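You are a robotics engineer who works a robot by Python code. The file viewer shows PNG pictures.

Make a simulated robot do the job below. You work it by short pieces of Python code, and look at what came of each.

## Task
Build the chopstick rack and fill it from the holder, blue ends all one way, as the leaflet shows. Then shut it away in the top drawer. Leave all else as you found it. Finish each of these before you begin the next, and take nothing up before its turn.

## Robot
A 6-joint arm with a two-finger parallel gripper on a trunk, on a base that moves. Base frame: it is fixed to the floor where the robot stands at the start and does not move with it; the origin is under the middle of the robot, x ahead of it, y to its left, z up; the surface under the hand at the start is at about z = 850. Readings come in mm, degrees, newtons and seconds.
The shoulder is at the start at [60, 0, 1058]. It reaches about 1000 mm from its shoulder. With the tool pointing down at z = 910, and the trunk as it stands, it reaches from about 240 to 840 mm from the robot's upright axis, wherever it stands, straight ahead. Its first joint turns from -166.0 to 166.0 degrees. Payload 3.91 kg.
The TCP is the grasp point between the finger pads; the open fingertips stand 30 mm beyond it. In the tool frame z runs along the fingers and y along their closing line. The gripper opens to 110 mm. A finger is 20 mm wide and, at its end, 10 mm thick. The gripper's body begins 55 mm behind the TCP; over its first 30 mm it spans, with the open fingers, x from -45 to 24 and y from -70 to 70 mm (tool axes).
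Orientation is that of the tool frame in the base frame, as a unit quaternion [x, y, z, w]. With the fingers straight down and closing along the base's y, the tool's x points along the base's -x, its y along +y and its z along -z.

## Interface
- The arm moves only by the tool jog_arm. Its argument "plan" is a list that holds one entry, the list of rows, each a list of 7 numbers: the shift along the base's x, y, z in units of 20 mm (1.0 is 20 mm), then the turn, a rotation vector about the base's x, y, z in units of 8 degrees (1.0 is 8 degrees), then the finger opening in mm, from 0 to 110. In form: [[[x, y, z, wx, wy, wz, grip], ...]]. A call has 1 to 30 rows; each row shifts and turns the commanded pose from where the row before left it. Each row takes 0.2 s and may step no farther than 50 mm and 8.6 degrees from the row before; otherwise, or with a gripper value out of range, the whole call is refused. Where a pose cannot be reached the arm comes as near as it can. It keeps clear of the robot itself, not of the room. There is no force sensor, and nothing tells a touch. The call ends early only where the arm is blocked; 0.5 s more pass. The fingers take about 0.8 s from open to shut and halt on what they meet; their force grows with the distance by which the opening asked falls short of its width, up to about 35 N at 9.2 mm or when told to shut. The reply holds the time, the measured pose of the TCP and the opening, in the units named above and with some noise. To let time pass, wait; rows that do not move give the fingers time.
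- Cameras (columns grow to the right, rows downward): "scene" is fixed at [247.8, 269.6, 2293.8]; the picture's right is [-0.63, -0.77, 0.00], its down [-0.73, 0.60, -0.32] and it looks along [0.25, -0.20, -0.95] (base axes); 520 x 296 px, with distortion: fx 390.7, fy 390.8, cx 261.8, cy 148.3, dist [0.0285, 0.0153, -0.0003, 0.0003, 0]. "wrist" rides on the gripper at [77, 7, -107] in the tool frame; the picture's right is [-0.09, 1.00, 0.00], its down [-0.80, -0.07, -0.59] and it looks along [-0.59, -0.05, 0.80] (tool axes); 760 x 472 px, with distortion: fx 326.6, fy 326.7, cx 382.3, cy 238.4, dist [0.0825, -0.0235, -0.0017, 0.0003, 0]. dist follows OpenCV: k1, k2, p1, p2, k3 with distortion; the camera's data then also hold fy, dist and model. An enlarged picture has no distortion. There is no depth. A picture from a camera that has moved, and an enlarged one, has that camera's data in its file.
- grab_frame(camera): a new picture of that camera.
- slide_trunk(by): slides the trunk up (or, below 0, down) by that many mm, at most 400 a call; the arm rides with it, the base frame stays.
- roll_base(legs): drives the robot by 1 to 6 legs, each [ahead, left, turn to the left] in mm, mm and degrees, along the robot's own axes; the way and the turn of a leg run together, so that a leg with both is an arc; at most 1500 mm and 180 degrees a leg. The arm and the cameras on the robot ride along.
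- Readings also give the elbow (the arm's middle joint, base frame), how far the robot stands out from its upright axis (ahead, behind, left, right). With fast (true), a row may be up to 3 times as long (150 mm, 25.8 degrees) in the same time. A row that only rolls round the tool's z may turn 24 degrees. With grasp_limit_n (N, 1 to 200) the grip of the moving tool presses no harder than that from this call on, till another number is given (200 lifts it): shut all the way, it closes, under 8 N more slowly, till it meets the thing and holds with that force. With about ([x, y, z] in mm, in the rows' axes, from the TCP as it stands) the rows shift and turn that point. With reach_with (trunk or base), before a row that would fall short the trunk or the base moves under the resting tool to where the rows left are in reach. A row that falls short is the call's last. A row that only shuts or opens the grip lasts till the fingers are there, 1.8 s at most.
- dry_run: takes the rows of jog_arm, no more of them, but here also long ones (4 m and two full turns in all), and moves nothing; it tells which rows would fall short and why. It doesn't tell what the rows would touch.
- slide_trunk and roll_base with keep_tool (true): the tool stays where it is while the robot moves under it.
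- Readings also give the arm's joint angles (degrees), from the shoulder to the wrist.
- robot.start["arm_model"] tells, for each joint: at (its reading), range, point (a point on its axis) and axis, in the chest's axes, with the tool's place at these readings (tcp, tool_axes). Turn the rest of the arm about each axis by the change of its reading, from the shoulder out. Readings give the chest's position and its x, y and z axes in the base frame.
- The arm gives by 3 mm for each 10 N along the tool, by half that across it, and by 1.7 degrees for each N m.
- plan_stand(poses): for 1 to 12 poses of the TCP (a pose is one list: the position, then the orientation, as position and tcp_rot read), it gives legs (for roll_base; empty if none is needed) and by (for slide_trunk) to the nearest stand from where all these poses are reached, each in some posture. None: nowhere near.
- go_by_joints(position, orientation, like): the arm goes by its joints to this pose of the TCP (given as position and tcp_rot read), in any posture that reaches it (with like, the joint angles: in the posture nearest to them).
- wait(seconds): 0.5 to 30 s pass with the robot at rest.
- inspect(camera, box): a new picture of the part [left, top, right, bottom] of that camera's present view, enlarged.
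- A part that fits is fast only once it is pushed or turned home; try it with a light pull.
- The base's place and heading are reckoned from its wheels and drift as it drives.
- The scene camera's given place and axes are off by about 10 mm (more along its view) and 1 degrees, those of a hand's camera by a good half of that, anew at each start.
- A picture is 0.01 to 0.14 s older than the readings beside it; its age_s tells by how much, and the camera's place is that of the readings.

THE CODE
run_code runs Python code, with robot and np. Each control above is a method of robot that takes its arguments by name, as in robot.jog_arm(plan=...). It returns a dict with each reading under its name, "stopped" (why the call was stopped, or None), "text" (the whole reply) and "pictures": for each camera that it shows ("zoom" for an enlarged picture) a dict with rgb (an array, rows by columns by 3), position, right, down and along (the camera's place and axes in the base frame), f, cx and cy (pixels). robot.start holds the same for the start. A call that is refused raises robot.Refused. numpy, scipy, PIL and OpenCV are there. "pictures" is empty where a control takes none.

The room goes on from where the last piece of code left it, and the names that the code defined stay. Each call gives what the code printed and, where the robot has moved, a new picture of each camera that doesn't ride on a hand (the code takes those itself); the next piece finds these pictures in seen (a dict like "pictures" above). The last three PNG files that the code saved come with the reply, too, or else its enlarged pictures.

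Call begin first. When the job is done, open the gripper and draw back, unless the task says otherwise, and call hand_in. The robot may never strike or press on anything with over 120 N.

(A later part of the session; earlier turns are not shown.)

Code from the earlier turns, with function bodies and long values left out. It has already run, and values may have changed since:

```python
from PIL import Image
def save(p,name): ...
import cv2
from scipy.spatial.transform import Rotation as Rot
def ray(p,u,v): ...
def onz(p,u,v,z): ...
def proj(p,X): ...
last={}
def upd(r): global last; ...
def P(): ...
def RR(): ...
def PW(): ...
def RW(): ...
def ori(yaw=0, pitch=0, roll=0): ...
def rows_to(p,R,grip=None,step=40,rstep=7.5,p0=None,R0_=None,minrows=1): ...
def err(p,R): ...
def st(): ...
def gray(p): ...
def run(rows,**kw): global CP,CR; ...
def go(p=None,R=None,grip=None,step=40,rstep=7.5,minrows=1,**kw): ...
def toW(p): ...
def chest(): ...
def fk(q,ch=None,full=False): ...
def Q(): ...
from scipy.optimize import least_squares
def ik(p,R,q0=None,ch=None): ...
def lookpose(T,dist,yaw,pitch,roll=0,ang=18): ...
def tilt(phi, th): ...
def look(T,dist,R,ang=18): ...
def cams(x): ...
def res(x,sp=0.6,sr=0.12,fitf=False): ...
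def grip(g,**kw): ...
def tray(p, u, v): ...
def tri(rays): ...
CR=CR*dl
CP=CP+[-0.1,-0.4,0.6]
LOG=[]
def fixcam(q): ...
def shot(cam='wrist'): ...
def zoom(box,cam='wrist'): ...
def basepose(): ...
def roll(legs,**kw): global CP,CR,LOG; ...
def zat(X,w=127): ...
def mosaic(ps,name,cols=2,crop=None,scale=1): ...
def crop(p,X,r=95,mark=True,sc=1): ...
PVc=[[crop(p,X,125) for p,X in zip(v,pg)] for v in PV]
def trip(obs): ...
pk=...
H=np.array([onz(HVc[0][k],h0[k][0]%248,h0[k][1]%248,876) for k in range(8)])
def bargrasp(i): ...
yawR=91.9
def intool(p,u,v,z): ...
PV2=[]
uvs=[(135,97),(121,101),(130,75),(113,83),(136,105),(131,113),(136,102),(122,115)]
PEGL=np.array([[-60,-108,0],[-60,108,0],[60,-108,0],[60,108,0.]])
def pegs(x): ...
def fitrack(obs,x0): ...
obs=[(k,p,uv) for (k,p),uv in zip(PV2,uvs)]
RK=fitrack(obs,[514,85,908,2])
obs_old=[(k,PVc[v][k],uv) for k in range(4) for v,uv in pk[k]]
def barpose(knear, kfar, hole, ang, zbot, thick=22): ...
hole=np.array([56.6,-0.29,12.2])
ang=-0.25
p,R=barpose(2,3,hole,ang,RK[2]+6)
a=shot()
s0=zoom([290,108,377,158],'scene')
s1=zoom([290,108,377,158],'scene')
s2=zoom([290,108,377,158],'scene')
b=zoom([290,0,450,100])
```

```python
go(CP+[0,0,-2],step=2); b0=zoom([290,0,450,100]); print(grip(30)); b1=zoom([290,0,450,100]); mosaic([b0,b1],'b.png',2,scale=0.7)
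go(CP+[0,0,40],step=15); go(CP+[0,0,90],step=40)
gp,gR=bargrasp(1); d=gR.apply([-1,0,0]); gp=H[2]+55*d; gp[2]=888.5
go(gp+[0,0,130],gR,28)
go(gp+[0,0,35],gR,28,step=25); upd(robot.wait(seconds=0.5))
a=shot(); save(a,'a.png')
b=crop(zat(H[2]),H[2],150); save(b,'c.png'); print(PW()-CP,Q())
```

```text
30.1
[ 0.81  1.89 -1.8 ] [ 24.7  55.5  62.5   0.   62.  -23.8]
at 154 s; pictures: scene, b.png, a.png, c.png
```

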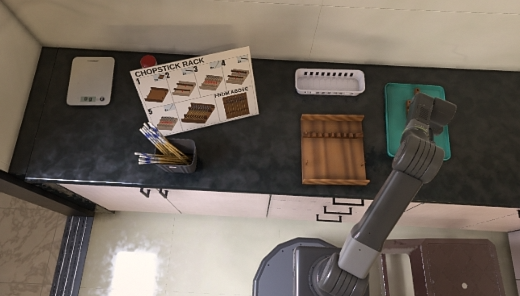

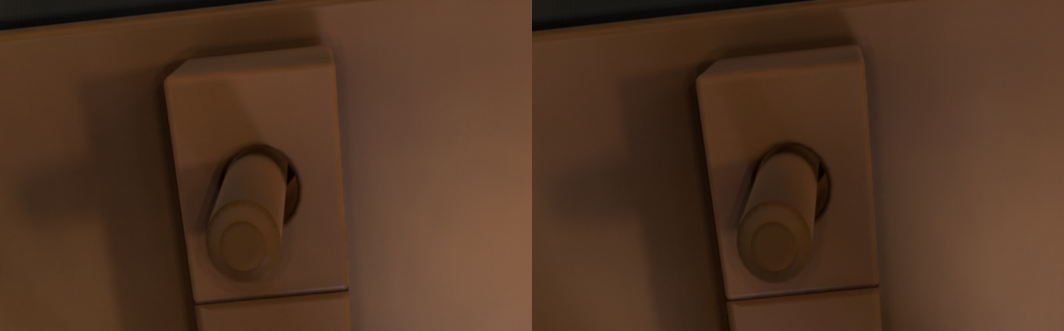

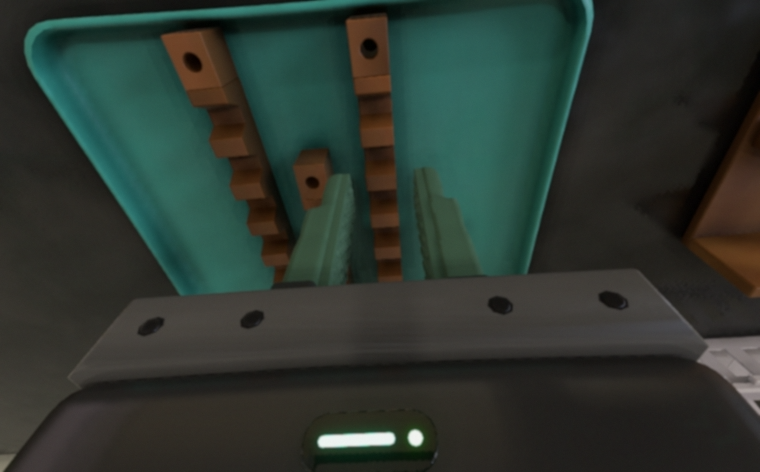

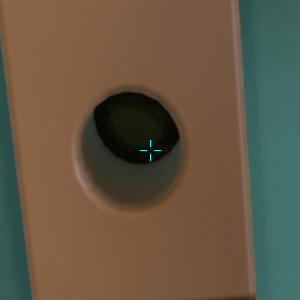

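```python
Hn=onz(b,129,148,876); print(Hn-H[2])
gp=Hn+56.5*d; gp[2]=888.5
go(gp+[0,0,35],gR,28); go(gp,gR,28,step=12); upd(robot.wait(seconds=0.5))
print(grip(0),PW()-CP)
go(gp+[0,0,30],step=10); go(gp+[0,0,130],step=30)
go([520,0,980],ori(yawR)); upd(robot.wait(seconds=0.5))
c=crop(zat(CP+CR.apply([57,0,12])),CP+CR.apply([57,0,12]),150); save(c,'c.png')
b=zoom([300,0,460,290]); save(b,'b.png')
PV3=[(k,crop(zat(pegs(RK)[k]),pegs(RK)[k],62,sc=2)) for k in (0,2)]
go([515,195,990],ori(yawR)); upd(robot.wait(seconds=0.5))
PV3+=[(k,crop(zat(pegs(RK)[k]),pegs(RK)[k],62,sc=2)) for k in (1,3)]
mosaic([p for k,p in PV3],'a.png',4)
```

```text
[-0.29 -1.45  0.  ]
15.2 [-0.44  1.03 -1.3 ]
at 166 s; pictures: scene, c.png, b.png, a.png
```

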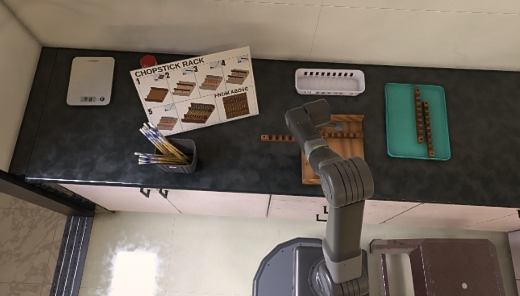

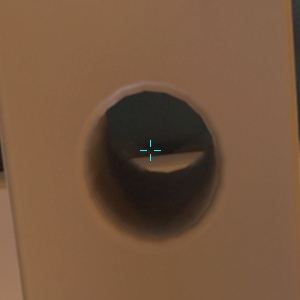

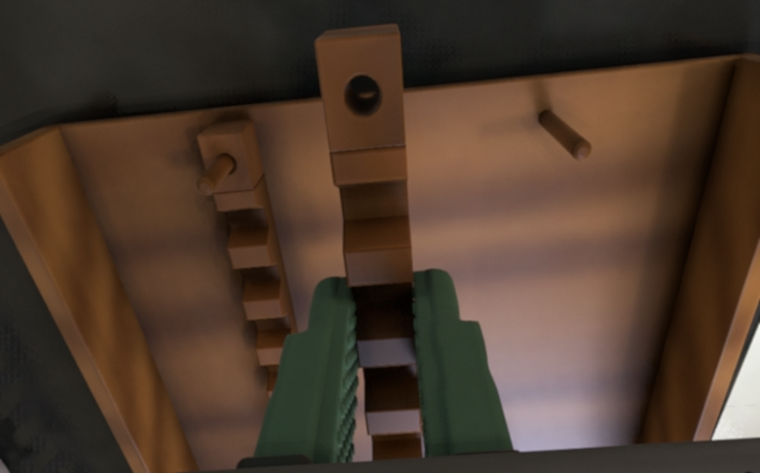

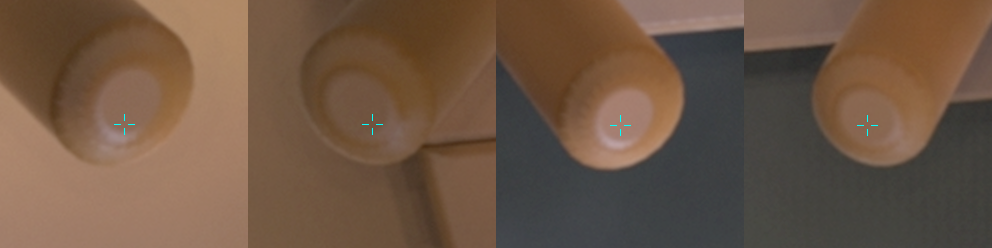

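```python
hole=intool(c,153,162,12.2); print(hole, intool(b,315,41,12),intool(b,400,34,12),intool(b,372.5,435,12),intool(b,422,433,12))
RK=fitrack(obs+[(k,p,uv) for (k,p),uv in zip(PV3,[(129,102),(112,106),(130,118),(125,119)])],RK)
ang=-0.15
p,R=barpose(0,1,hole,ang,RK[2]+6)
go([p[0],p[1],990],R); go(p,R,step=15); upd(robot.wait(seconds=0.5))
b=zat(pegs(RK)[0]); save(crop(b,pegs(RK)[0],200),'b.png'); print(PW()-CP)
s0=zoom([290,135,377,185],'scene')
go(CP+[0,0,-6],step=3); s1=zoom([290,135,377,185],'scene')
go(CP+[0,0,-10],step=2.5); upd(robot.wait(seconds=0.5)); s2=zoom([290,135,377,185],'scene')
mosaic([s0,s1,s2],'a.png',2)
b=zoom([290,0,450,100]); save(b,'c.png'); print(PW()-CP,last['grip_width'])
```

```text
[56.38  0.11 12.2 ] [66.08 -7.77 12.  ] [65.79  8.16 12.  ] [-33.4   -6.92  12.  ] [-33.88   7.7   12.  ]
rack [513.35  83.22 908.81   2.08] res [0.29 0.26 0.41 0.27 0.34 0.41 0.61 0.56 0.66 0.69 0.16 0.2 ]
[ 0.25 -0.21 -2.01]
[ 1.57 -0.77 -0.51] 15.2
at 171 s; pictures: scene, b.png, a.png, c.png
```

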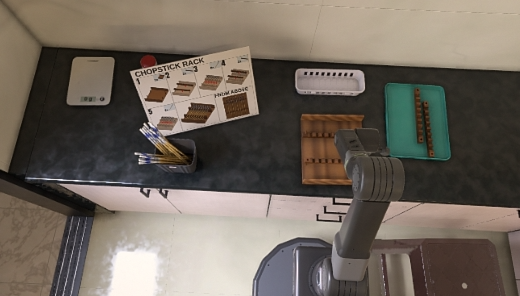

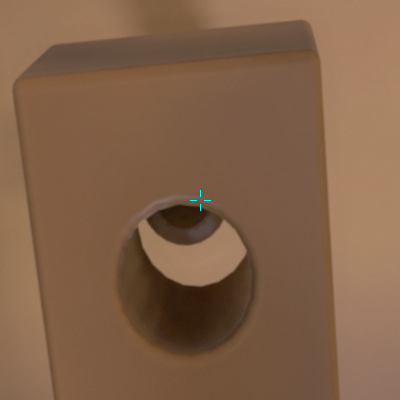

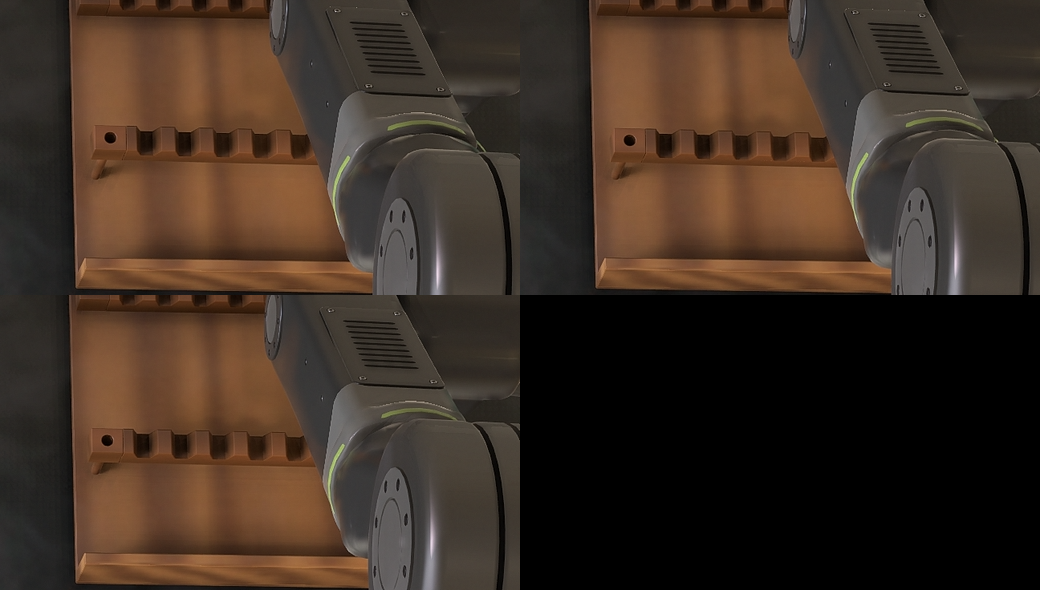

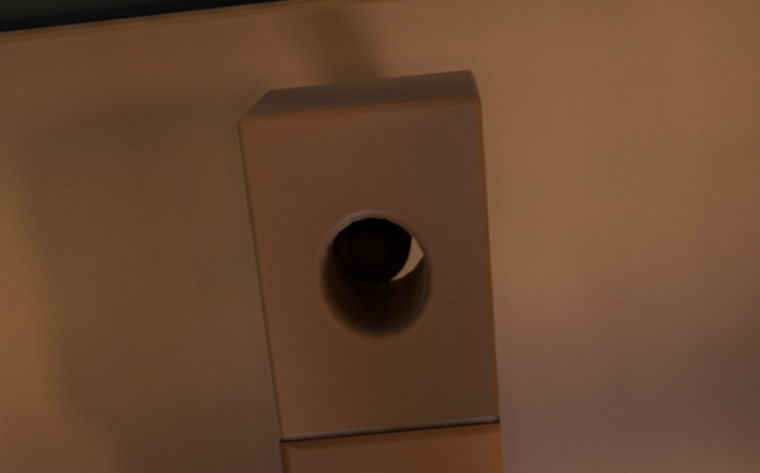

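```python
go(CP+CR.apply([0.6,-0.6,0])+[0,0,-20],step=4); s1=zoom([290,135,377,185],'scene'); print(PW()-CP)
go(CP+[0,0,-19],step=3); upd(robot.wait(seconds=0.5)); s2=zoom([290,135,377,185],'scene')
mosaic([s1,s2],'a.png',2); print(CP,PW()-CP)
b0=zoom([290,0,450,100]); print(grip(30)); b1=zoom([290,0,450,100]); mosaic([b0,b1],'b.png',2,scale=0.7)
go(CP+[0,0,40],step=15); go(CP+[0,0,110],step=40)
go([515,-60,1040],ori(yawR),110); upd(robot.wait(seconds=0.5)); a=shot(); save(a,'c.png')
```

```text
[-0.7   0.88 -2.91]
[456.14  28.89 894.01] [-0.35  0.79 -0.21]
30.4
at 180 s; pictures: scene, a.png, b.png, c.png
```

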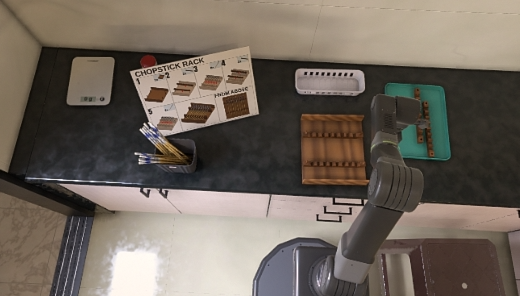

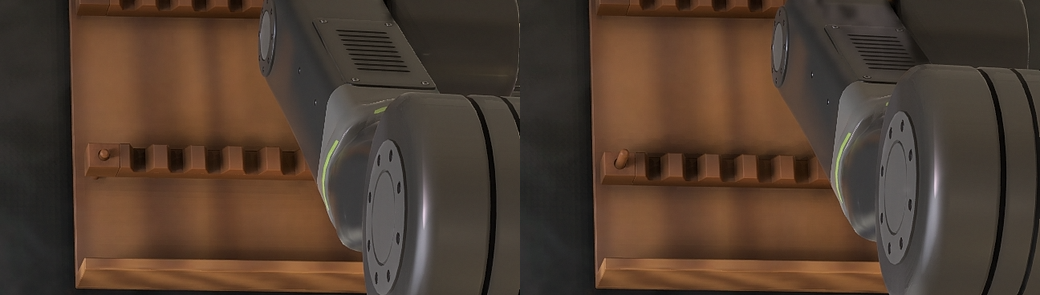

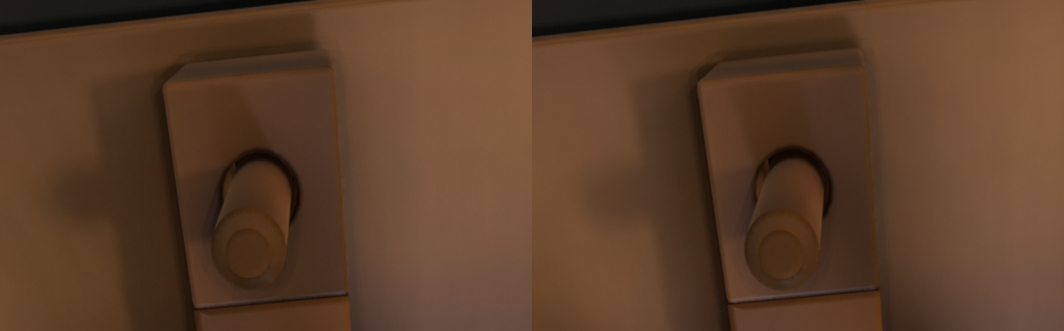

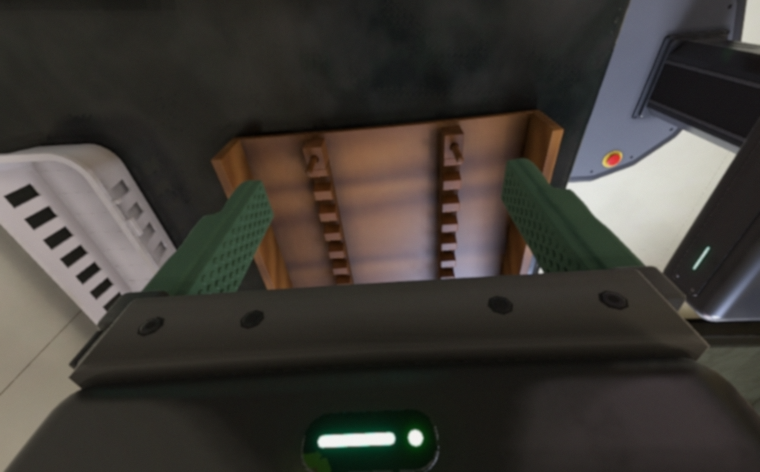

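```python
go([450,0,1150],ori(0))
roll([[0,190,0]])
go([390,83,1020],ori(2,0),110); upd(robot.wait(seconds=0.5))
a=shot(); save(a,'a.png'); R1=a
X=(pegs(RK)[0]+pegs(RK)[1])/2; X[2]=875
b=zat(X,380); save(b,'b.png'); R1z=b
PV4=[(k,crop(zat(pegs(RK)[k]),pegs(RK)[k],62,sc=2)) for k in (0,1,2,3)]
mosaic([p for k,p in PV4],'c.png',4)
```

```text
base [-25.82 284.09   0.  ] -42.0 reading-cmd [-1.08  0.99  1.7 ] [ 0.04 -0.11  0.36]
at 188 s; pictures: scene, a.png, b.png, c.png
```

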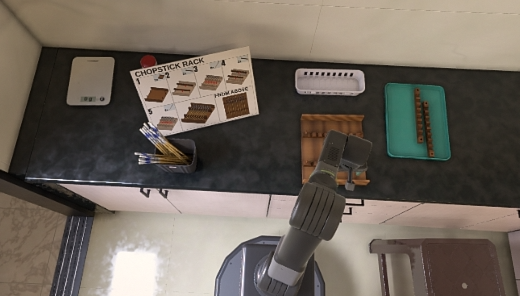

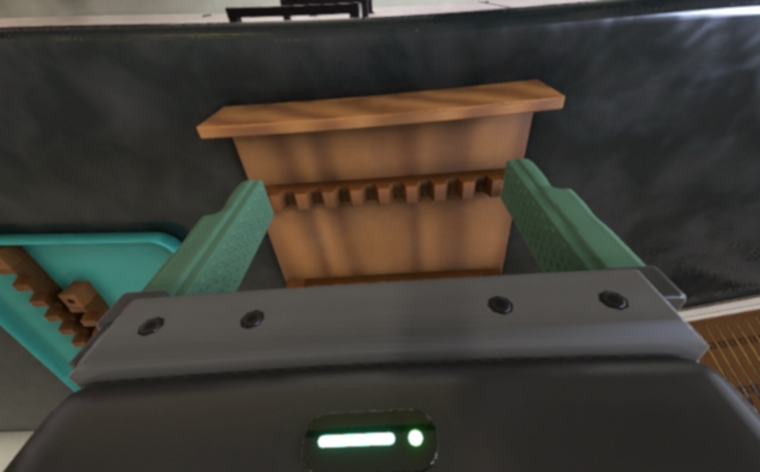

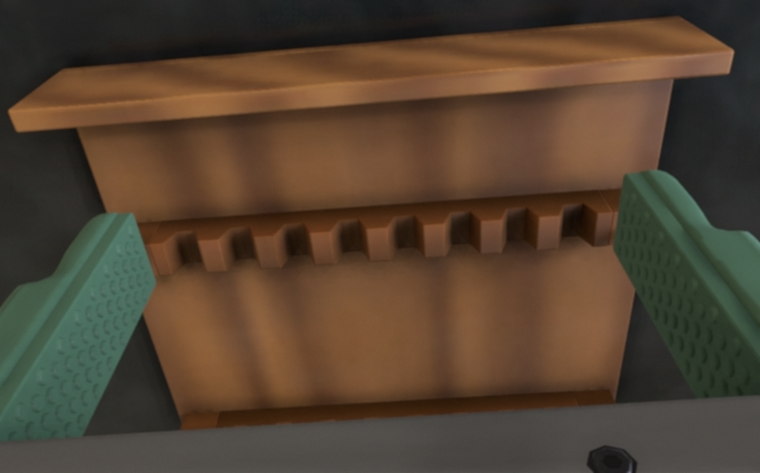

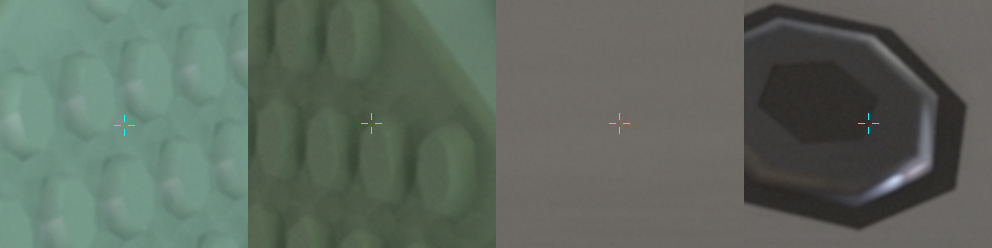

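```python
def rackview():
    go([480,83,1080],ori(2,0),0); upd(robot.wait(seconds=0.5))
    return [(k,crop(zat(pegs(RK)[k]),pegs(RK)[k],62,sc=2)) for k in (0,1,2,3)]
PV4=rackview(); R2=shot(); save(R2,'a.png')
mosaic([p for k,p in PV4],'c.png',4)
X=(pegs(RK)[2]+pegs(RK)[3])/2; X[2]=872
p,R=look(X,250,ori(2,35),ang=14); print(p,ik(p,R))
go(p,R,110); upd(robot.wait(seconds=0.5)); R3=shot(); b=zat(X,330); save(b,'b.png'); R3z=b
```

```text
[509.37  76.16 992.53] (array([ 23.79,  31.47,  96.16,  36.69,  24.46, -55.43]), np.float64(2.670018862091373e-13))
at 191 s; pictures: scene, a.png, c.png, b.png
```

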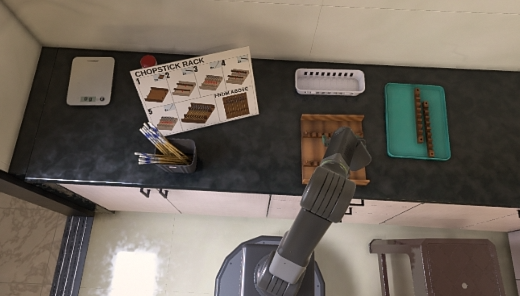

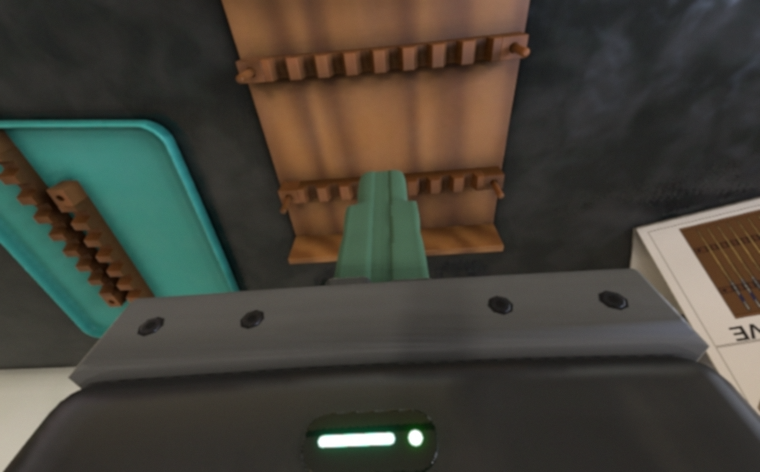

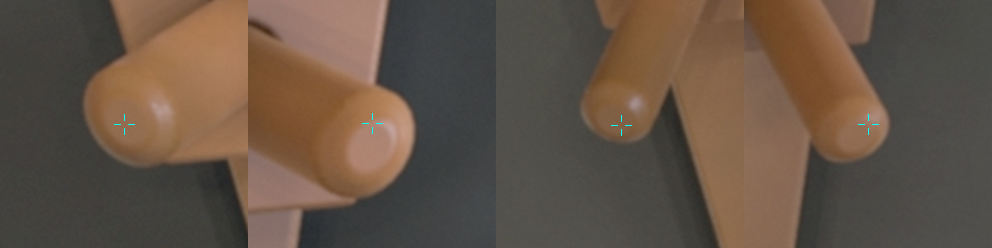

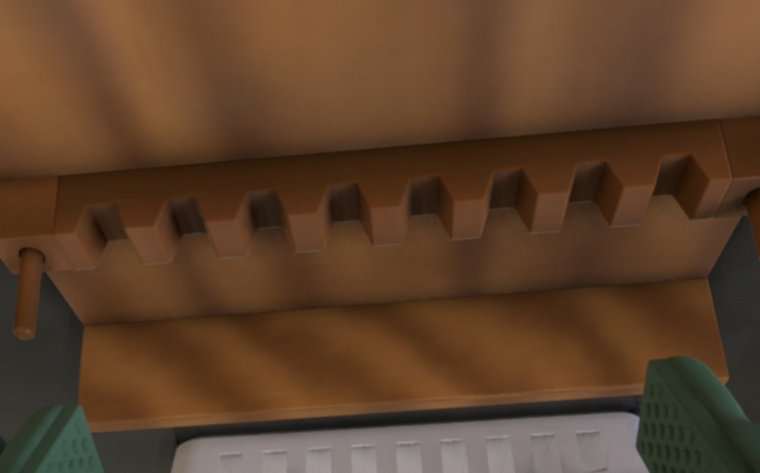

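```python
RK=fitrack([(k,p,uv) for (k,p),uv in zip(PV4,[(120,122),(124,149),(119,112),(111,138)])],RK)
def torack(X): return Rot.from_euler('z',-RK[3],degrees=True).apply(np.array(X)-[RK[0],RK[1],0])
def fromrack(X): return Rot.from_euler('z',RK[3],degrees=True).apply(np.array(X,float))+[RK[0],RK[1],0]
def onrackx(p,u,v,x):
    o,w=ray(p,u,v); o=torack(o); w=Rot.from_euler('z',-RK[3],degrees=True).apply(w); return o+w*(x-o[0])/w[0]
for nm,uv in dict(bot=(380,148),nb1=(327,187),nb2=(356,183),nt1=(324,226),nt2=(366,221),nt3=(405,218),first1=(88,205),first2=(117,203),last1=(660,157),last2=(691,154),end=(58,176)).items(): print(nm,onrackx(R3z,*uv,52))
print('wall inner bottom',torack(onz(R3z,84,326,858.5)),torack(onz(R3z,710,279,858.5)))
xw=torack(onz(R3z,400,302,858.5))[0]
print('wall top',onrackx(R3z,400,403,xw))
print('front wall',torack(onz(R1z,62,69,850)),torack(onz(R1z,682,17,850)), onrackx(R1z,10,110,-141),onrackx(R1z,733,50,-141))
```

```text
rack [513.85  82.96 908.41   1.62] res [0.61 0.23 0.64 0.08]
bot [ 52.     1.45 857.85]
nb1 [ 52.   -14.83 870.42]
nb2 [ 52.    -6.28 869.91]
nt1 [ 52.   -16.19 884.17]
nt2 [ 52.    -4.07 883.7 ]
nt3 [ 52.     7.12 883.84]
first1 [ 52.   -86.3  869.17]
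first2 [ 52.   -77.5  869.39]
last1 [ 52.    81.26 870.35]
last2 [ 52.    90.03 870.27]
end [ 52.   -96.31 857.28]
wall inner bottom [ 126.43 -119.15  858.5 ] [129.27 125.44 858.5 ]
wall top [127.7    3.21 902.33]
front wall [-131.79 -123.98  850.  ] [-131.37  123.    850.  ] [-141.   -105.2   930.94] [-141.    106.05  930.93]
at 191 s; pictures: none, as the robot has not moved
```

```python
go([430,300,1180],ori(40,0),110)
HT=np.array([440,740,1030.])
HVW=[]
for R,dist in [(ori(75,25),270),(tilt(90,15)*ori(20,0),290),(tilt(100,40)*ori(100,0),260)]:
    p,R=look(HT,dist,R,ang=14); q,e=ik(p,R); print(p,q,e)
    if e<0.5 and p[2]>1110:
        go(p,R); upd(robot.wait(seconds=0.5)); HVW.append((shot(),zat(HT,330)))
for v,n in zip(HVW,'abc'): save(v[1],n+'.png')
```

```text
[ 432.55  685.15 1175.4 ] [-47.1   25.17  71.57  12.91  61.36 -31.59] 1.3225986105228452e-13
[ 448.82  690.77 1197.35] [-46.71  30.99  58.14  10.39  79.83  26.18] 3.160354220959251e-13
[ 461.23  659.89 1150.35] [-33.76  29.54  69.81  39.57  67.4  -77.33] 3.396253538875635e-13
at 203 s; pictures: scene, a.png, b.png, c.png
```

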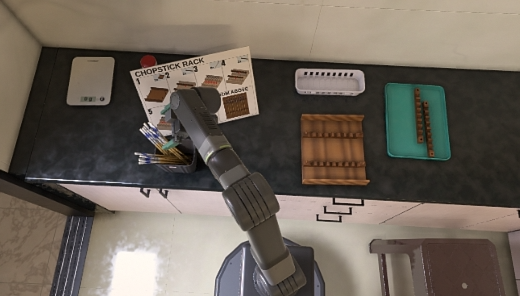

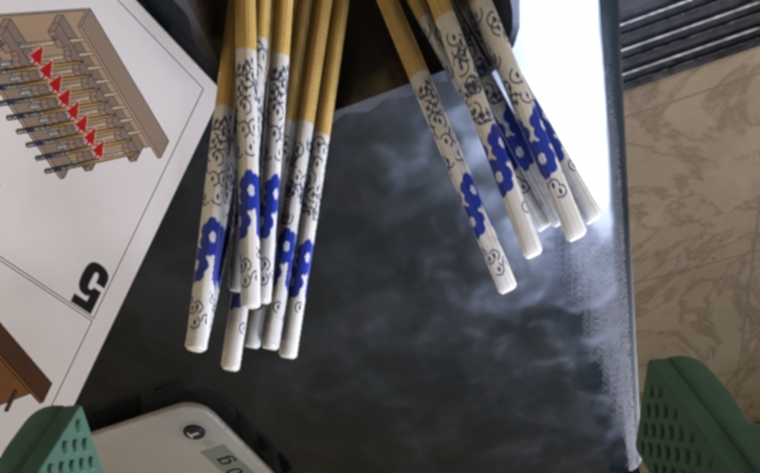

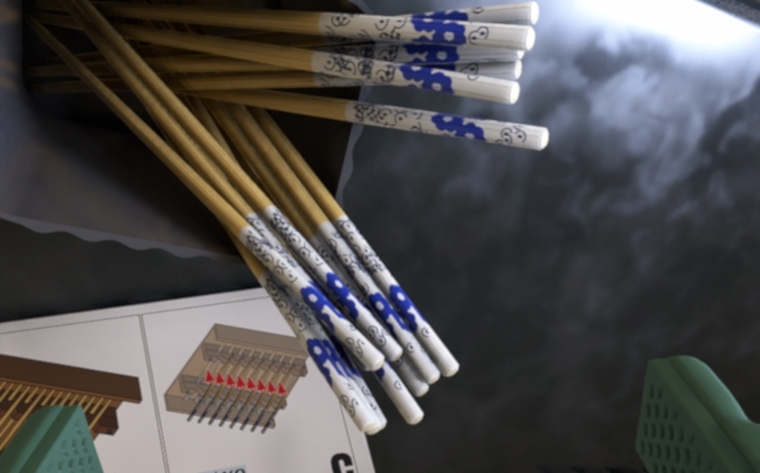

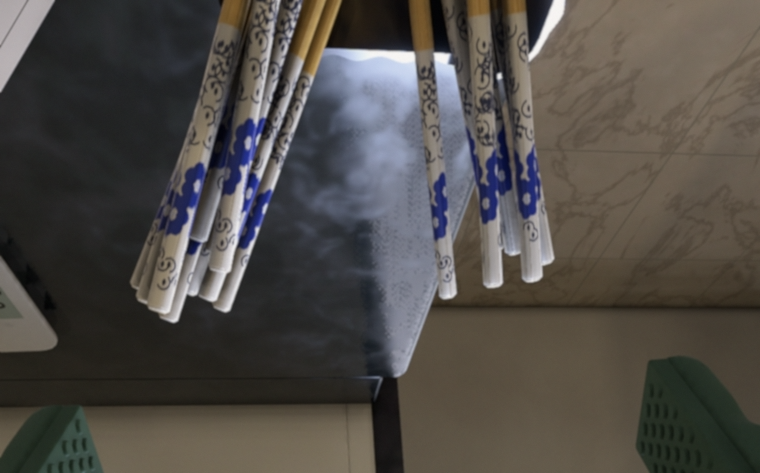

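```python
X1,e=trip([(HVW[0][1],(508,288)),(HVW[1][1],(545,139)),(HVW[2][1],(448,296))]); print(X1,e)
X2,e=trip([(HVW[0][1],(418,77)),(HVW[1][1],(350,110)),(HVW[2][1],(423,50))]); print(X2,e, np.linalg.norm(X1-X2),(X1-X2)/np.linalg.norm(X1-X2))
print(trip([(HVW[0][1],(252,304)),(HVW[1][1],(393,355)),(HVW[2][1],(220,270))]))
print(trip([(HVW[0][1],(290,354)),(HVW[1][1],(451,370)),(HVW[2][1],(222,308))]))
go([450,700,1190],ori(70,0))
go([450,720,1190],ori(-20,0))
HT=np.array([440,770,1045.])
p,R=look(HT,270,ori(-100,0),ang=30); print(p,ik(p,R))
go(p,R); upd(robot.wait(seconds=0.5)); E1=(shot(),zat(HT,240)); save(E1[0],'a.png'); save(E1[1],'b.png')
```

```text
[ 407.28  791.72 1029.72] [0.71, 0.38, 0.39]
[422.42 738.78 971.54] [0.63, 0.77, 0.15] 80.10101686623234 [-0.19  0.66  0.73]
(array([ 490.77,  754.87, 1042.1 ]), [2.71, 2.41, 1.35])
(array([ 491.75,  782.36, 1040.81]), [0.58, 0.14, 0.49])
[ 443.18  828.33 1171.83] (array([-58.14,  52.74,  26.17,   0.05, 100.95, 158.47]), np.float64(5.136356399707514e-13))
at 210 s; pictures: scene, a.png, b.png
```

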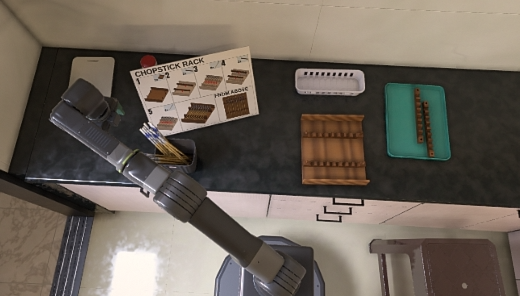

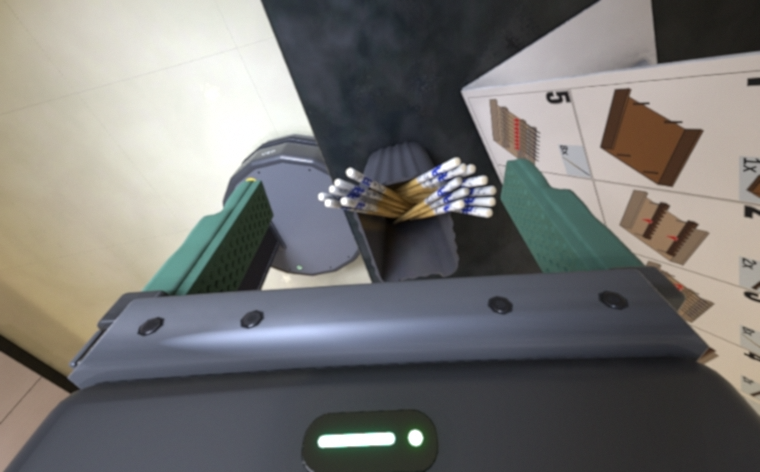

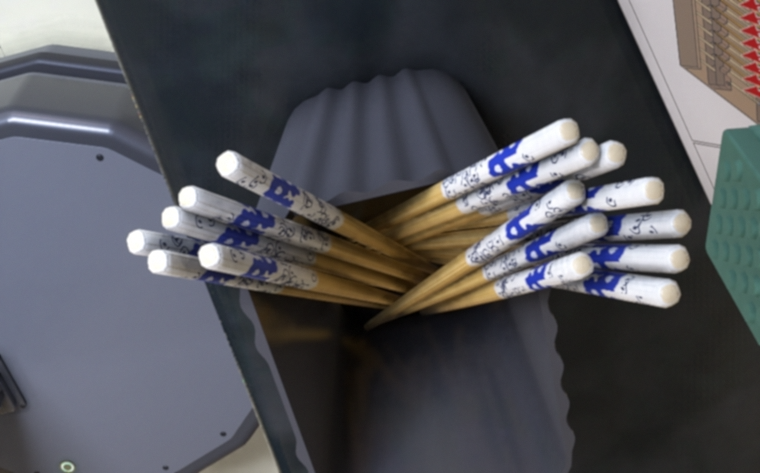

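```python
EP1=(CP.copy(),CR)
p,R=look(HT,260,ori(-65,0),ang=22); print(p,ik(p,R))
EP2=(p,R)
go(p,R); upd(robot.wait(seconds=0.5)); E2=(shot(),zat(HT,240)); save(E2[1],'b.png')
e1=[(227,163),(188,198),(172,218),(137,243),(158,263),(210,256),(568,130),(589,150),(617,153),(653,189),(574,193),(598,225),(682,222),(679,258),(583,265),(671,293)]
im=E2[1]['rgb'].copy()
for k,uv in enumerate(e1):
    a=proj(E2[1],[onz(E1[1],*uv,1025),onz(E1[1],*uv,1055)]).astype(int)
    cv2.line(im,tuple(map(int,a[0])),tuple(map(int,a[1])),(255,0,0),1); cv2.putText(im,str(k),tuple(map(int,a[1])),0,0.45,(0,255,0),1)
Image.fromarray(im).save('a.png')
```

```text
[ 425.04  785.53 1179.07] (array([-57.4 ,  44.58,  39.77,   0.06,  95.48, 122.73]), np.float64(3.1389760407316167e-13))
at 212 s; pictures: scene, b.png, a.png
```

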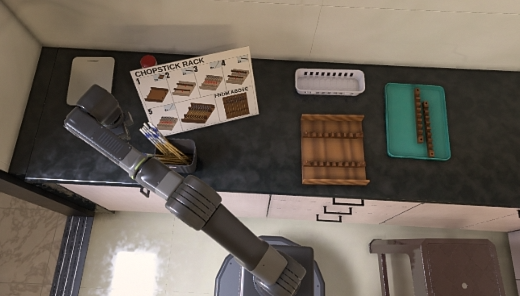

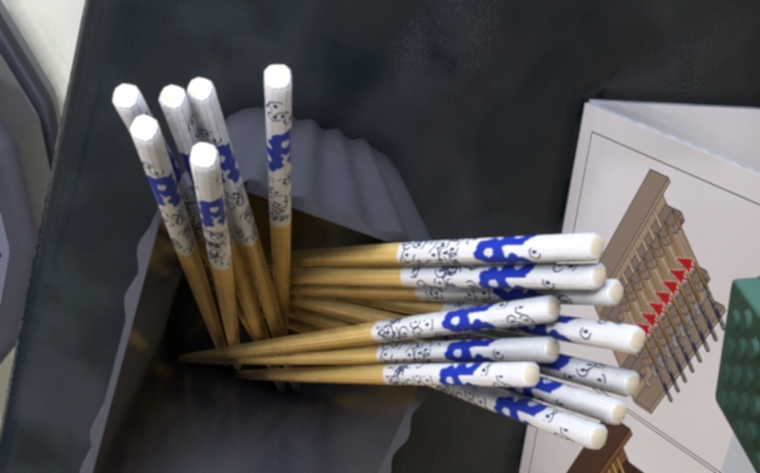

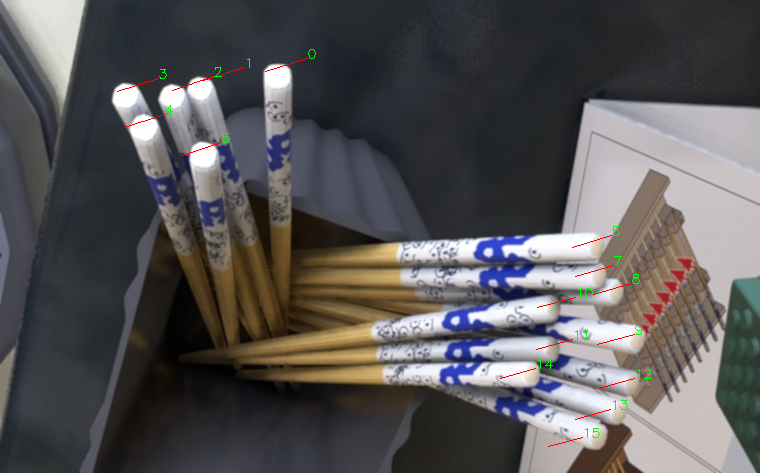

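```python
e2=[(278,75),(201,88),(173,96),(126,96),(144,126),(204,154),(596,246),(598,276),(614,292),(636,339),(551,309),(551,350),(631,383),(616,412),(531,374),(598,437)]
END=[]
for k in range(16):
    X,e=trip([(E1[1],e1[k]),(E2[1],e2[k])]); END.append(X); print(k,X,e)
END=np.array(END)
for k,a,b in [(0,(338,221),(280,226)),(5,(315,279),(221,267)),(10,(471,257),(374,333)),(11,(486,273),(379,353)),(14,(498,289),(386,375)),(6,(444,190),(400,254)),(10,(366,327),(180,359))]:
    X,e=trip([(E1[1],a),(E2[1],b)]); v=END[k]-X; print(k,X,e,np.linalg.norm(v),v/np.linalg.norm(v))
print('dia',27/E2[1]['f']*np.linalg.norm(END[0]-E2[1]['position']))
print('rim',trip([(E1[1],(410,192)),(E2[1],(330,208))]))
for l in LOG[-12:]: print(l[0],l[2],l[3])
```

```text
0 [ 405.88  793.41 1033.2 ] [0.74, 0.74]
1 [ 389.61  781.37 1021.87] [0.72, 0.72]
2 [ 383.87  777.86 1024.17] [0.63, 0.63]
3 [ 373.74  775.87 1030.08] [0.68, 0.68]
4 [ 380.16  773.56 1039.52] [0.47, 0.47]
5 [ 394.87  772.85 1041.33] [0.6, 0.6]
6 [ 490.51  784.91 1043.68] [0.65, 0.65]
7 [ 494.91  778.02 1043.06] [0.69, 0.69]
8 [ 501.56  774.86 1041.51] [0.43, 0.43]
9 [ 506.72  770.51 1055.48] [0.59, 0.59]
10 [ 490.69  763.28 1035.8 ] [0.61, 0.61]
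11 [ 495.42  753.32 1037.6 ] [0.6, 0.6]
12 [ 513.5   757.66 1051.97] [0.44, 0.44]
13 [ 510.66  751.96 1058.89] [0.52, 0.52]
14 [ 488.58  750.89 1050.97] [0.53, 0.53]
15 [ 506.6   747.15 1065.84] [0.48, 0.48]
0 [421.46 737.27 973.19] [1.52, 1.52] 83.64068503991348 [-0.19  0.67  0.72]
5 [408.09 718.3  974.13] [1.29, 1.29] 87.55588460245269 [-0.15  0.62  0.77]
10 [461.46 714.38 976.33] [1.25, 1.25] 82.35650397925689 [0.35 0.59 0.72]
11 [465.04 709.62 980.1 ] [0.9, 0.9] 78.34723760717692 [0.39 0.56 0.73]
14 [467.93 707.48 988.63] [1.31, 1.31] 78.72412491495268 [0.26 0.55 0.79]
6 [457.74 745.43 984.41] [1.26, 1.26] 78.39408338394752 [0.42 0.5  0.76]
10 [406.1  625.21 871.43] [1.57, 1.57] 230.73240232060127 [0.37 0.6  0.71]
dia 6.781303294012117
rim (array([441.47, 733.66, 947.19]), [4.93, 4.93])
[ 390.   83. 1020.] [-0.39  0.85 -1.  ] [0.   0.   0.53]
[ 480.   83. 1080.] [ 0.42  0.46 -0.2 ] [ 0.04 -0.11  0.42]
[509.37  76.16 992.53] [ 2.85  0.13 -0.53] [-0.47  0.14  0.32]
[ 430.  300. 1180.] [-0.39  1.41 -0.8 ] [ 0.16 -0.01  0.12]
[ 432.55  685.15 1175.4 ] [-0.11  2.   -1.3 ] [0.07 0.06 0.14]
[ 448.82  690.77 1197.35] [ 0.38  0.68 -0.75] [0.15 0.02 0.09]
[ 461.23  659.89 1150.35] [-1.3   0.9  -0.55] [0.07 0.06 0.08]
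[ 450.  700. 1190.] [ 0.05  0.33 -0.8 ] [ 0.19 -0.13  0.32]
[ 450.  720. 1190.] [-0.61  0.96 -0.4 ] [-0.2  -0.16  0.04]
[ 443.18  828.33 1171.83] [ 0.18  1.93 -2.83] [-0.51  0.02  0.37]
[ 425.04  785.53 1179.07] [ 0.82  0.68 -2.27] [-0.25 -0.07  0.21]
at 212 s; pictures: none, as the robot has not moved
```

```python
SW=shot('scene')
nl=np.array([-1.66,-0.53,1]); dl_=nl@[610,560,874.7]
for uv in [(130,71),(249,46),(259,113),(157,137)]:
    o,w=ray(SW,*uv); print(o+w*(dl_-nl@o)/(nl@w))
print(onz(E2[1],586,100,850))
def unit(v): v=np.array(v,float); return v/np.linalg.norm(v)
def graspR(a,phi):
    # a: stick axis toward the blue end; tool +x toward the tip; phi rolls the approach about the stick
    x=-unit(a); z=unit(np.array([0,0,-1.])-x*(-x[2])); z=Rot.from_rotvec(unit(a)*phi,degrees=True).apply(z)
    return Rot.from_matrix(np.array([x,np.cross(z,x),z]).T)
DEPTH=4.0
def graspP(E,a,R,s,depth=DEPTH): return E-unit(a)*s-R.apply([0,0,30-depth])
def clearance(k,ENDs,AX,s,phi,op=13,depth=DEPTH):
    R=graspR(AX[k],phi); p=graspP(ENDs[k],AX[k],R,s,depth); best=99
    t=np.arange(2,110,2.)
    for j in ENDs:
        if j==k: continue
        X=R.inv().apply(ENDs[j]-np.outer(t,unit(AX[j]))-p)
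        dx=np.maximum(np.abs(X[:,0])-10,0); dy=np.maximum(np.abs(X[:,1])-(op/2+np.where(X[:,2]<3,14,10)),0); dz=X[:,2]-30
        d=np.where((dx==0)&(dy==0)&(dz<0),np.maximum(dz,np.abs(X[:,1])-(op/2+10)),np.sqrt(dx**2+dy**2+np.maximum(dz,0)**2))-3.5
        best=min(best,d.min())
    return best
def planpick(ENDs,AX,ss=(14,20,26),phis=range(-50,51,10),top=8):
    out=[]
    for k in ENDs:
        b=max((min(clearance(k,ENDs,AX,s,ph),6)-0.02*abs(ph)-0.03*abs(s-20),clearance(k,ENDs,AX,s,ph),s,ph) for s in ss for ph in phis); out.append((round(b[0],1),k,round(b[1],1),b[2],b[3]))
    out.sort(reverse=True); print([tuple(map(float,o)) for o in out[:top]]); return out
ENDs={k:END[k] for k in range(16)}
AX={k:unit(END[k]-(np.array([404,722,972.]) if k<6 else np.array([467,722,980.]))) for k in range(16)}
AX[0]=unit([-0.19,0.66,0.73]);AX[5]=unit([-0.15,0.62,0.77]);AX[10]=unit([.35,.59,.72]);AX[11]=unit([.39,.56,.73]);AX[14]=unit([.26,.55,.79]);AX[6]=unit([.42,.5,.76])
planpick(ENDs,AX);
```

```text
[ 659.89  852.07 1112.31]
[ 784.49  453.46 1107.88]
[643.92 412.05 852.59]
[518.86 806.19 853.89]
[530.95 780.49 850.  ]
[(2.0, 0.0, 2.8, 14.0, 30.0), (1.9, 5.0, 2.9, 14.0, 40.0), (-1.2, 14.0, -0.4, 20.0, -40.0), (-2.5, 6.0, -1.3, 26.0, -50.0), (-3.2, 15.0, -2.0, 14.0, 50.0), (-6.3, 4.0, -5.3, 14.0, -40.0), (-7.1, 10.0, -6.1, 20.0, -50.0), (-9.1, 9.0, -7.9, 14.0, -50.0)]
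at 212 s; pictures: none, as the robot has not moved
```

```python
E0=np.array([407.0,792.0,1030.5]); a0=unit([-0.19,0.66,0.73])
gR=graspR(a0,20); gp=graspP(E0,a0,gR,16); print(gp,gR.as_matrix().T,ik(gp,gR,q0=np.array([-50,30,70,30,60,-60.])))
go([430,700,1200],ori(0,0))
go([420,650,1200],ori(70,15),40)
pre=gp-gR.apply([0,0,40])
go(pre+[0,0,80],gR); print(Q())
def stereo(pre,R,X,b=30,op=50):
    out=[]
    for dy in (-b,b,0):
        go(pre+R.apply([0,dy,0]),R,op if dy==0 else 110,step=20); upd(robot.wait(seconds=0.5))
        u,v=proj(curcam(),X)[0]
        out.append(zoom([u-200,0,u+200,248]))
    return out
def curcam(): return fixcam(dict(CP=CP.copy(),CR=CR,f=326.6,fy=326.7,cx=382.3,cy=238.4,dist=[0.0825,-0.0235,-0.0017,0.0003,0]))
def mark(p,Xs,col=(255,0,0),labels=None):
    q=dict(p); im=p['rgb'].copy()
    for i,uv in enumerate(proj(p,Xs)):
        if np.abs(uv).max()>5000: continue
        c=(int(round(uv[0])),int(round(uv[1]))); cv2.circle(im,c,2,col,-1)
        if labels is not None: cv2.putText(im,str(labels[i]),(c[0]+5,c[1]-5),0,0.45,col,1)
    q['rgb']=im; return q
ST=stereo(pre,gR,E0-40*a0)
for p,n in zip(ST,'abc'): save(mark(p,[E0,E0-80*a0]),n+'.png')
```

```text
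[ 423.5   766.82 1035.59] [[ 0.19 -0.66 -0.73]
 [-0.83 -0.5   0.23]
 [-0.52  0.56 -0.64]] (array([-39.82,  50.31,  56.94,  50.86,  80.77, -87.16]), np.float64(1.6707974563236557e-12))
[-37.2  44.8  49.3  49.8  91.3 -78.9]
at 224 s; pictures: scene, a.png, b.png, c.png
```

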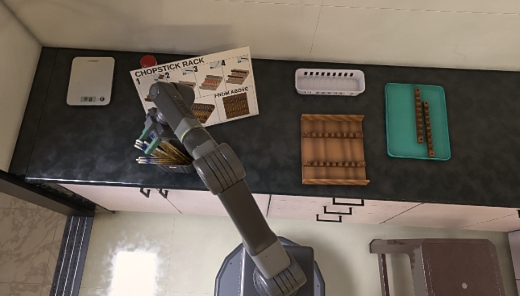

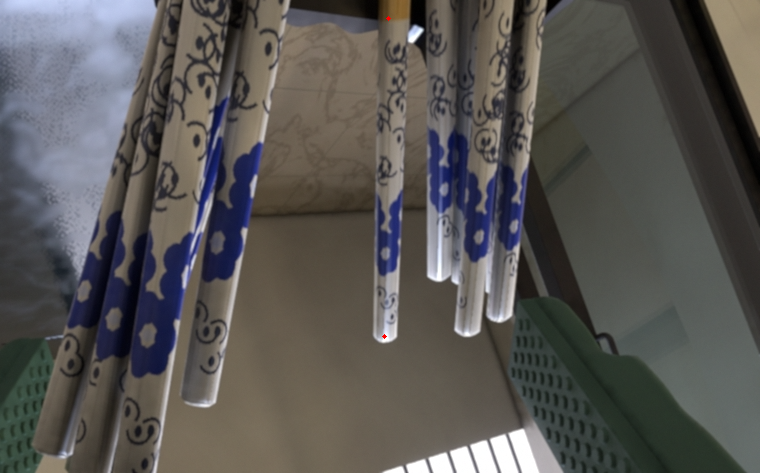

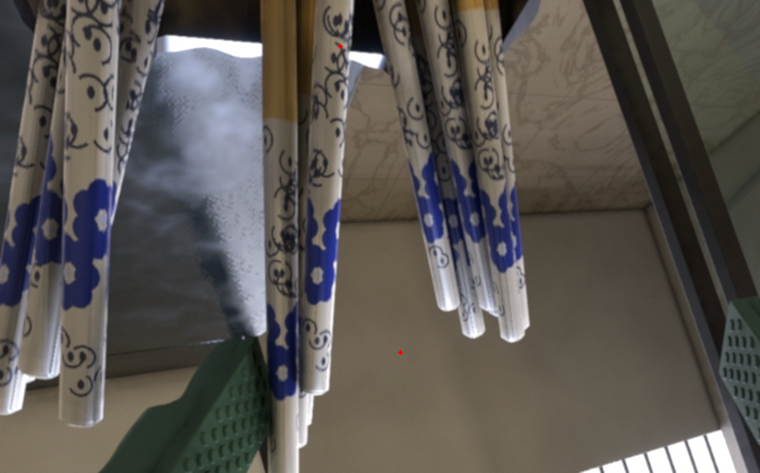

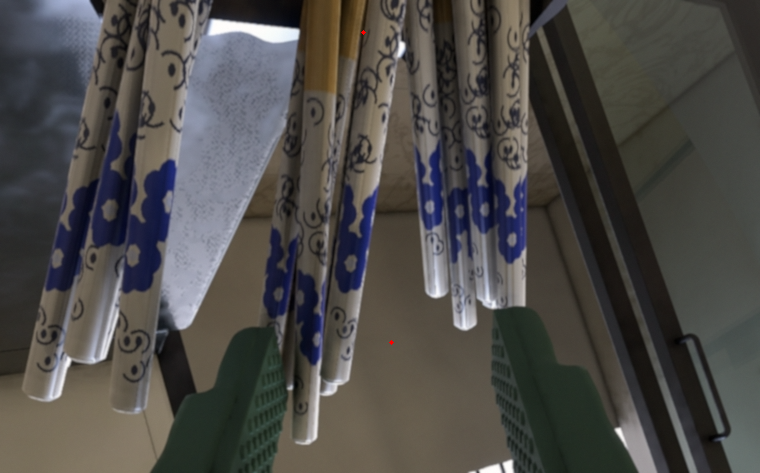

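```python
save(zoom([120,115,215,180],'scene'),'a.png')
go(CP-gR.apply([0,0,70]),step=10); upd(robot.wait(seconds=1))
save(zoom([120,115,215,180],'scene'),'b.png'); save(shot(),'c.png')
```

```text
at 227 s; pictures: scene, a.png, b.png, c.png
```

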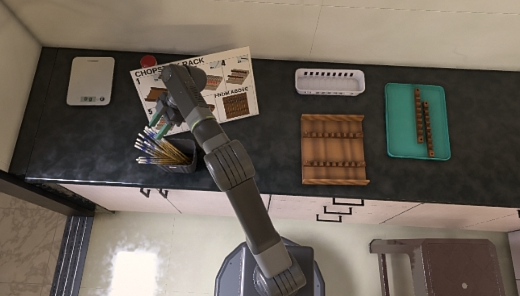

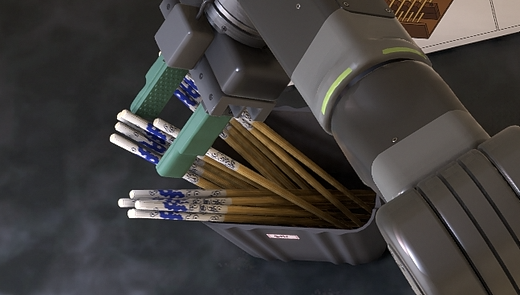

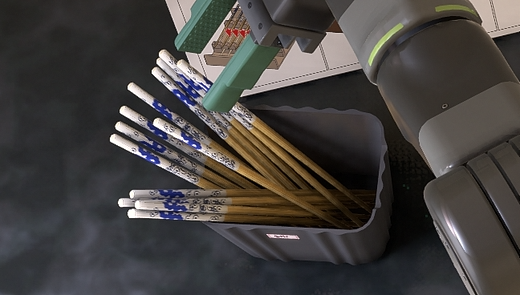

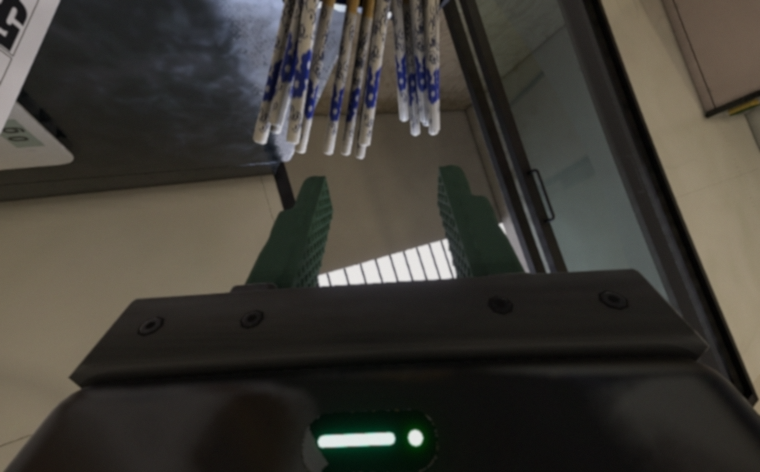

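```python
def boxd(X,lo,hi):
    d=np.maximum(np.maximum(np.array(lo)-X,X-np.array(hi)),0); return np.linalg.norm(d,axis=1)
def gripdist(X,op,tips=True):
    Y=X.copy(); Y[:,1]=np.abs(Y[:,1])
    ds=[boxd(Y,[-12,op/2,-55],[12,op/2+20,-15]),boxd(Y,[-10,op/2,-15],[10,op/2+15,1]),boxd(Y,[-45,0,-200],[30,72,-55]),boxd(X,[30,-25,-140],[102,35,-85])]
    if tips: ds.append(boxd(Y,[-10,op/2,0],[10,op/2+10,30]))
    return np.min(ds,0)
def stickpts(ENDs,AX,skip=None):
    t=np.arange(0,150,3.); return np.vstack([ENDs[j]-np.outer(t,unit(AX[j])) for j in ENDs if j!=skip]+[np.array([[0,0,0.]])])
def room(p,R,op,pts,tips=True): return gripdist(R.inv().apply(pts-p),op,tips).min()-3.5
def endviews():
    global E1,E2
    go(*EP2,grip=110); upd(robot.wait(seconds=0.5)); E2=zat(HT,240)
    go(*EP1); upd(robot.wait(seconds=0.5)); E1=zat(HT,240)
    save(E1,'a.png'); save(E2,'b.png')
go([430,680,1200],ori(60,10)); go([430,720,1200],ori(-20,0))
endviews()
```

```text
at 236 s; pictures: scene, a.png, b.png
```

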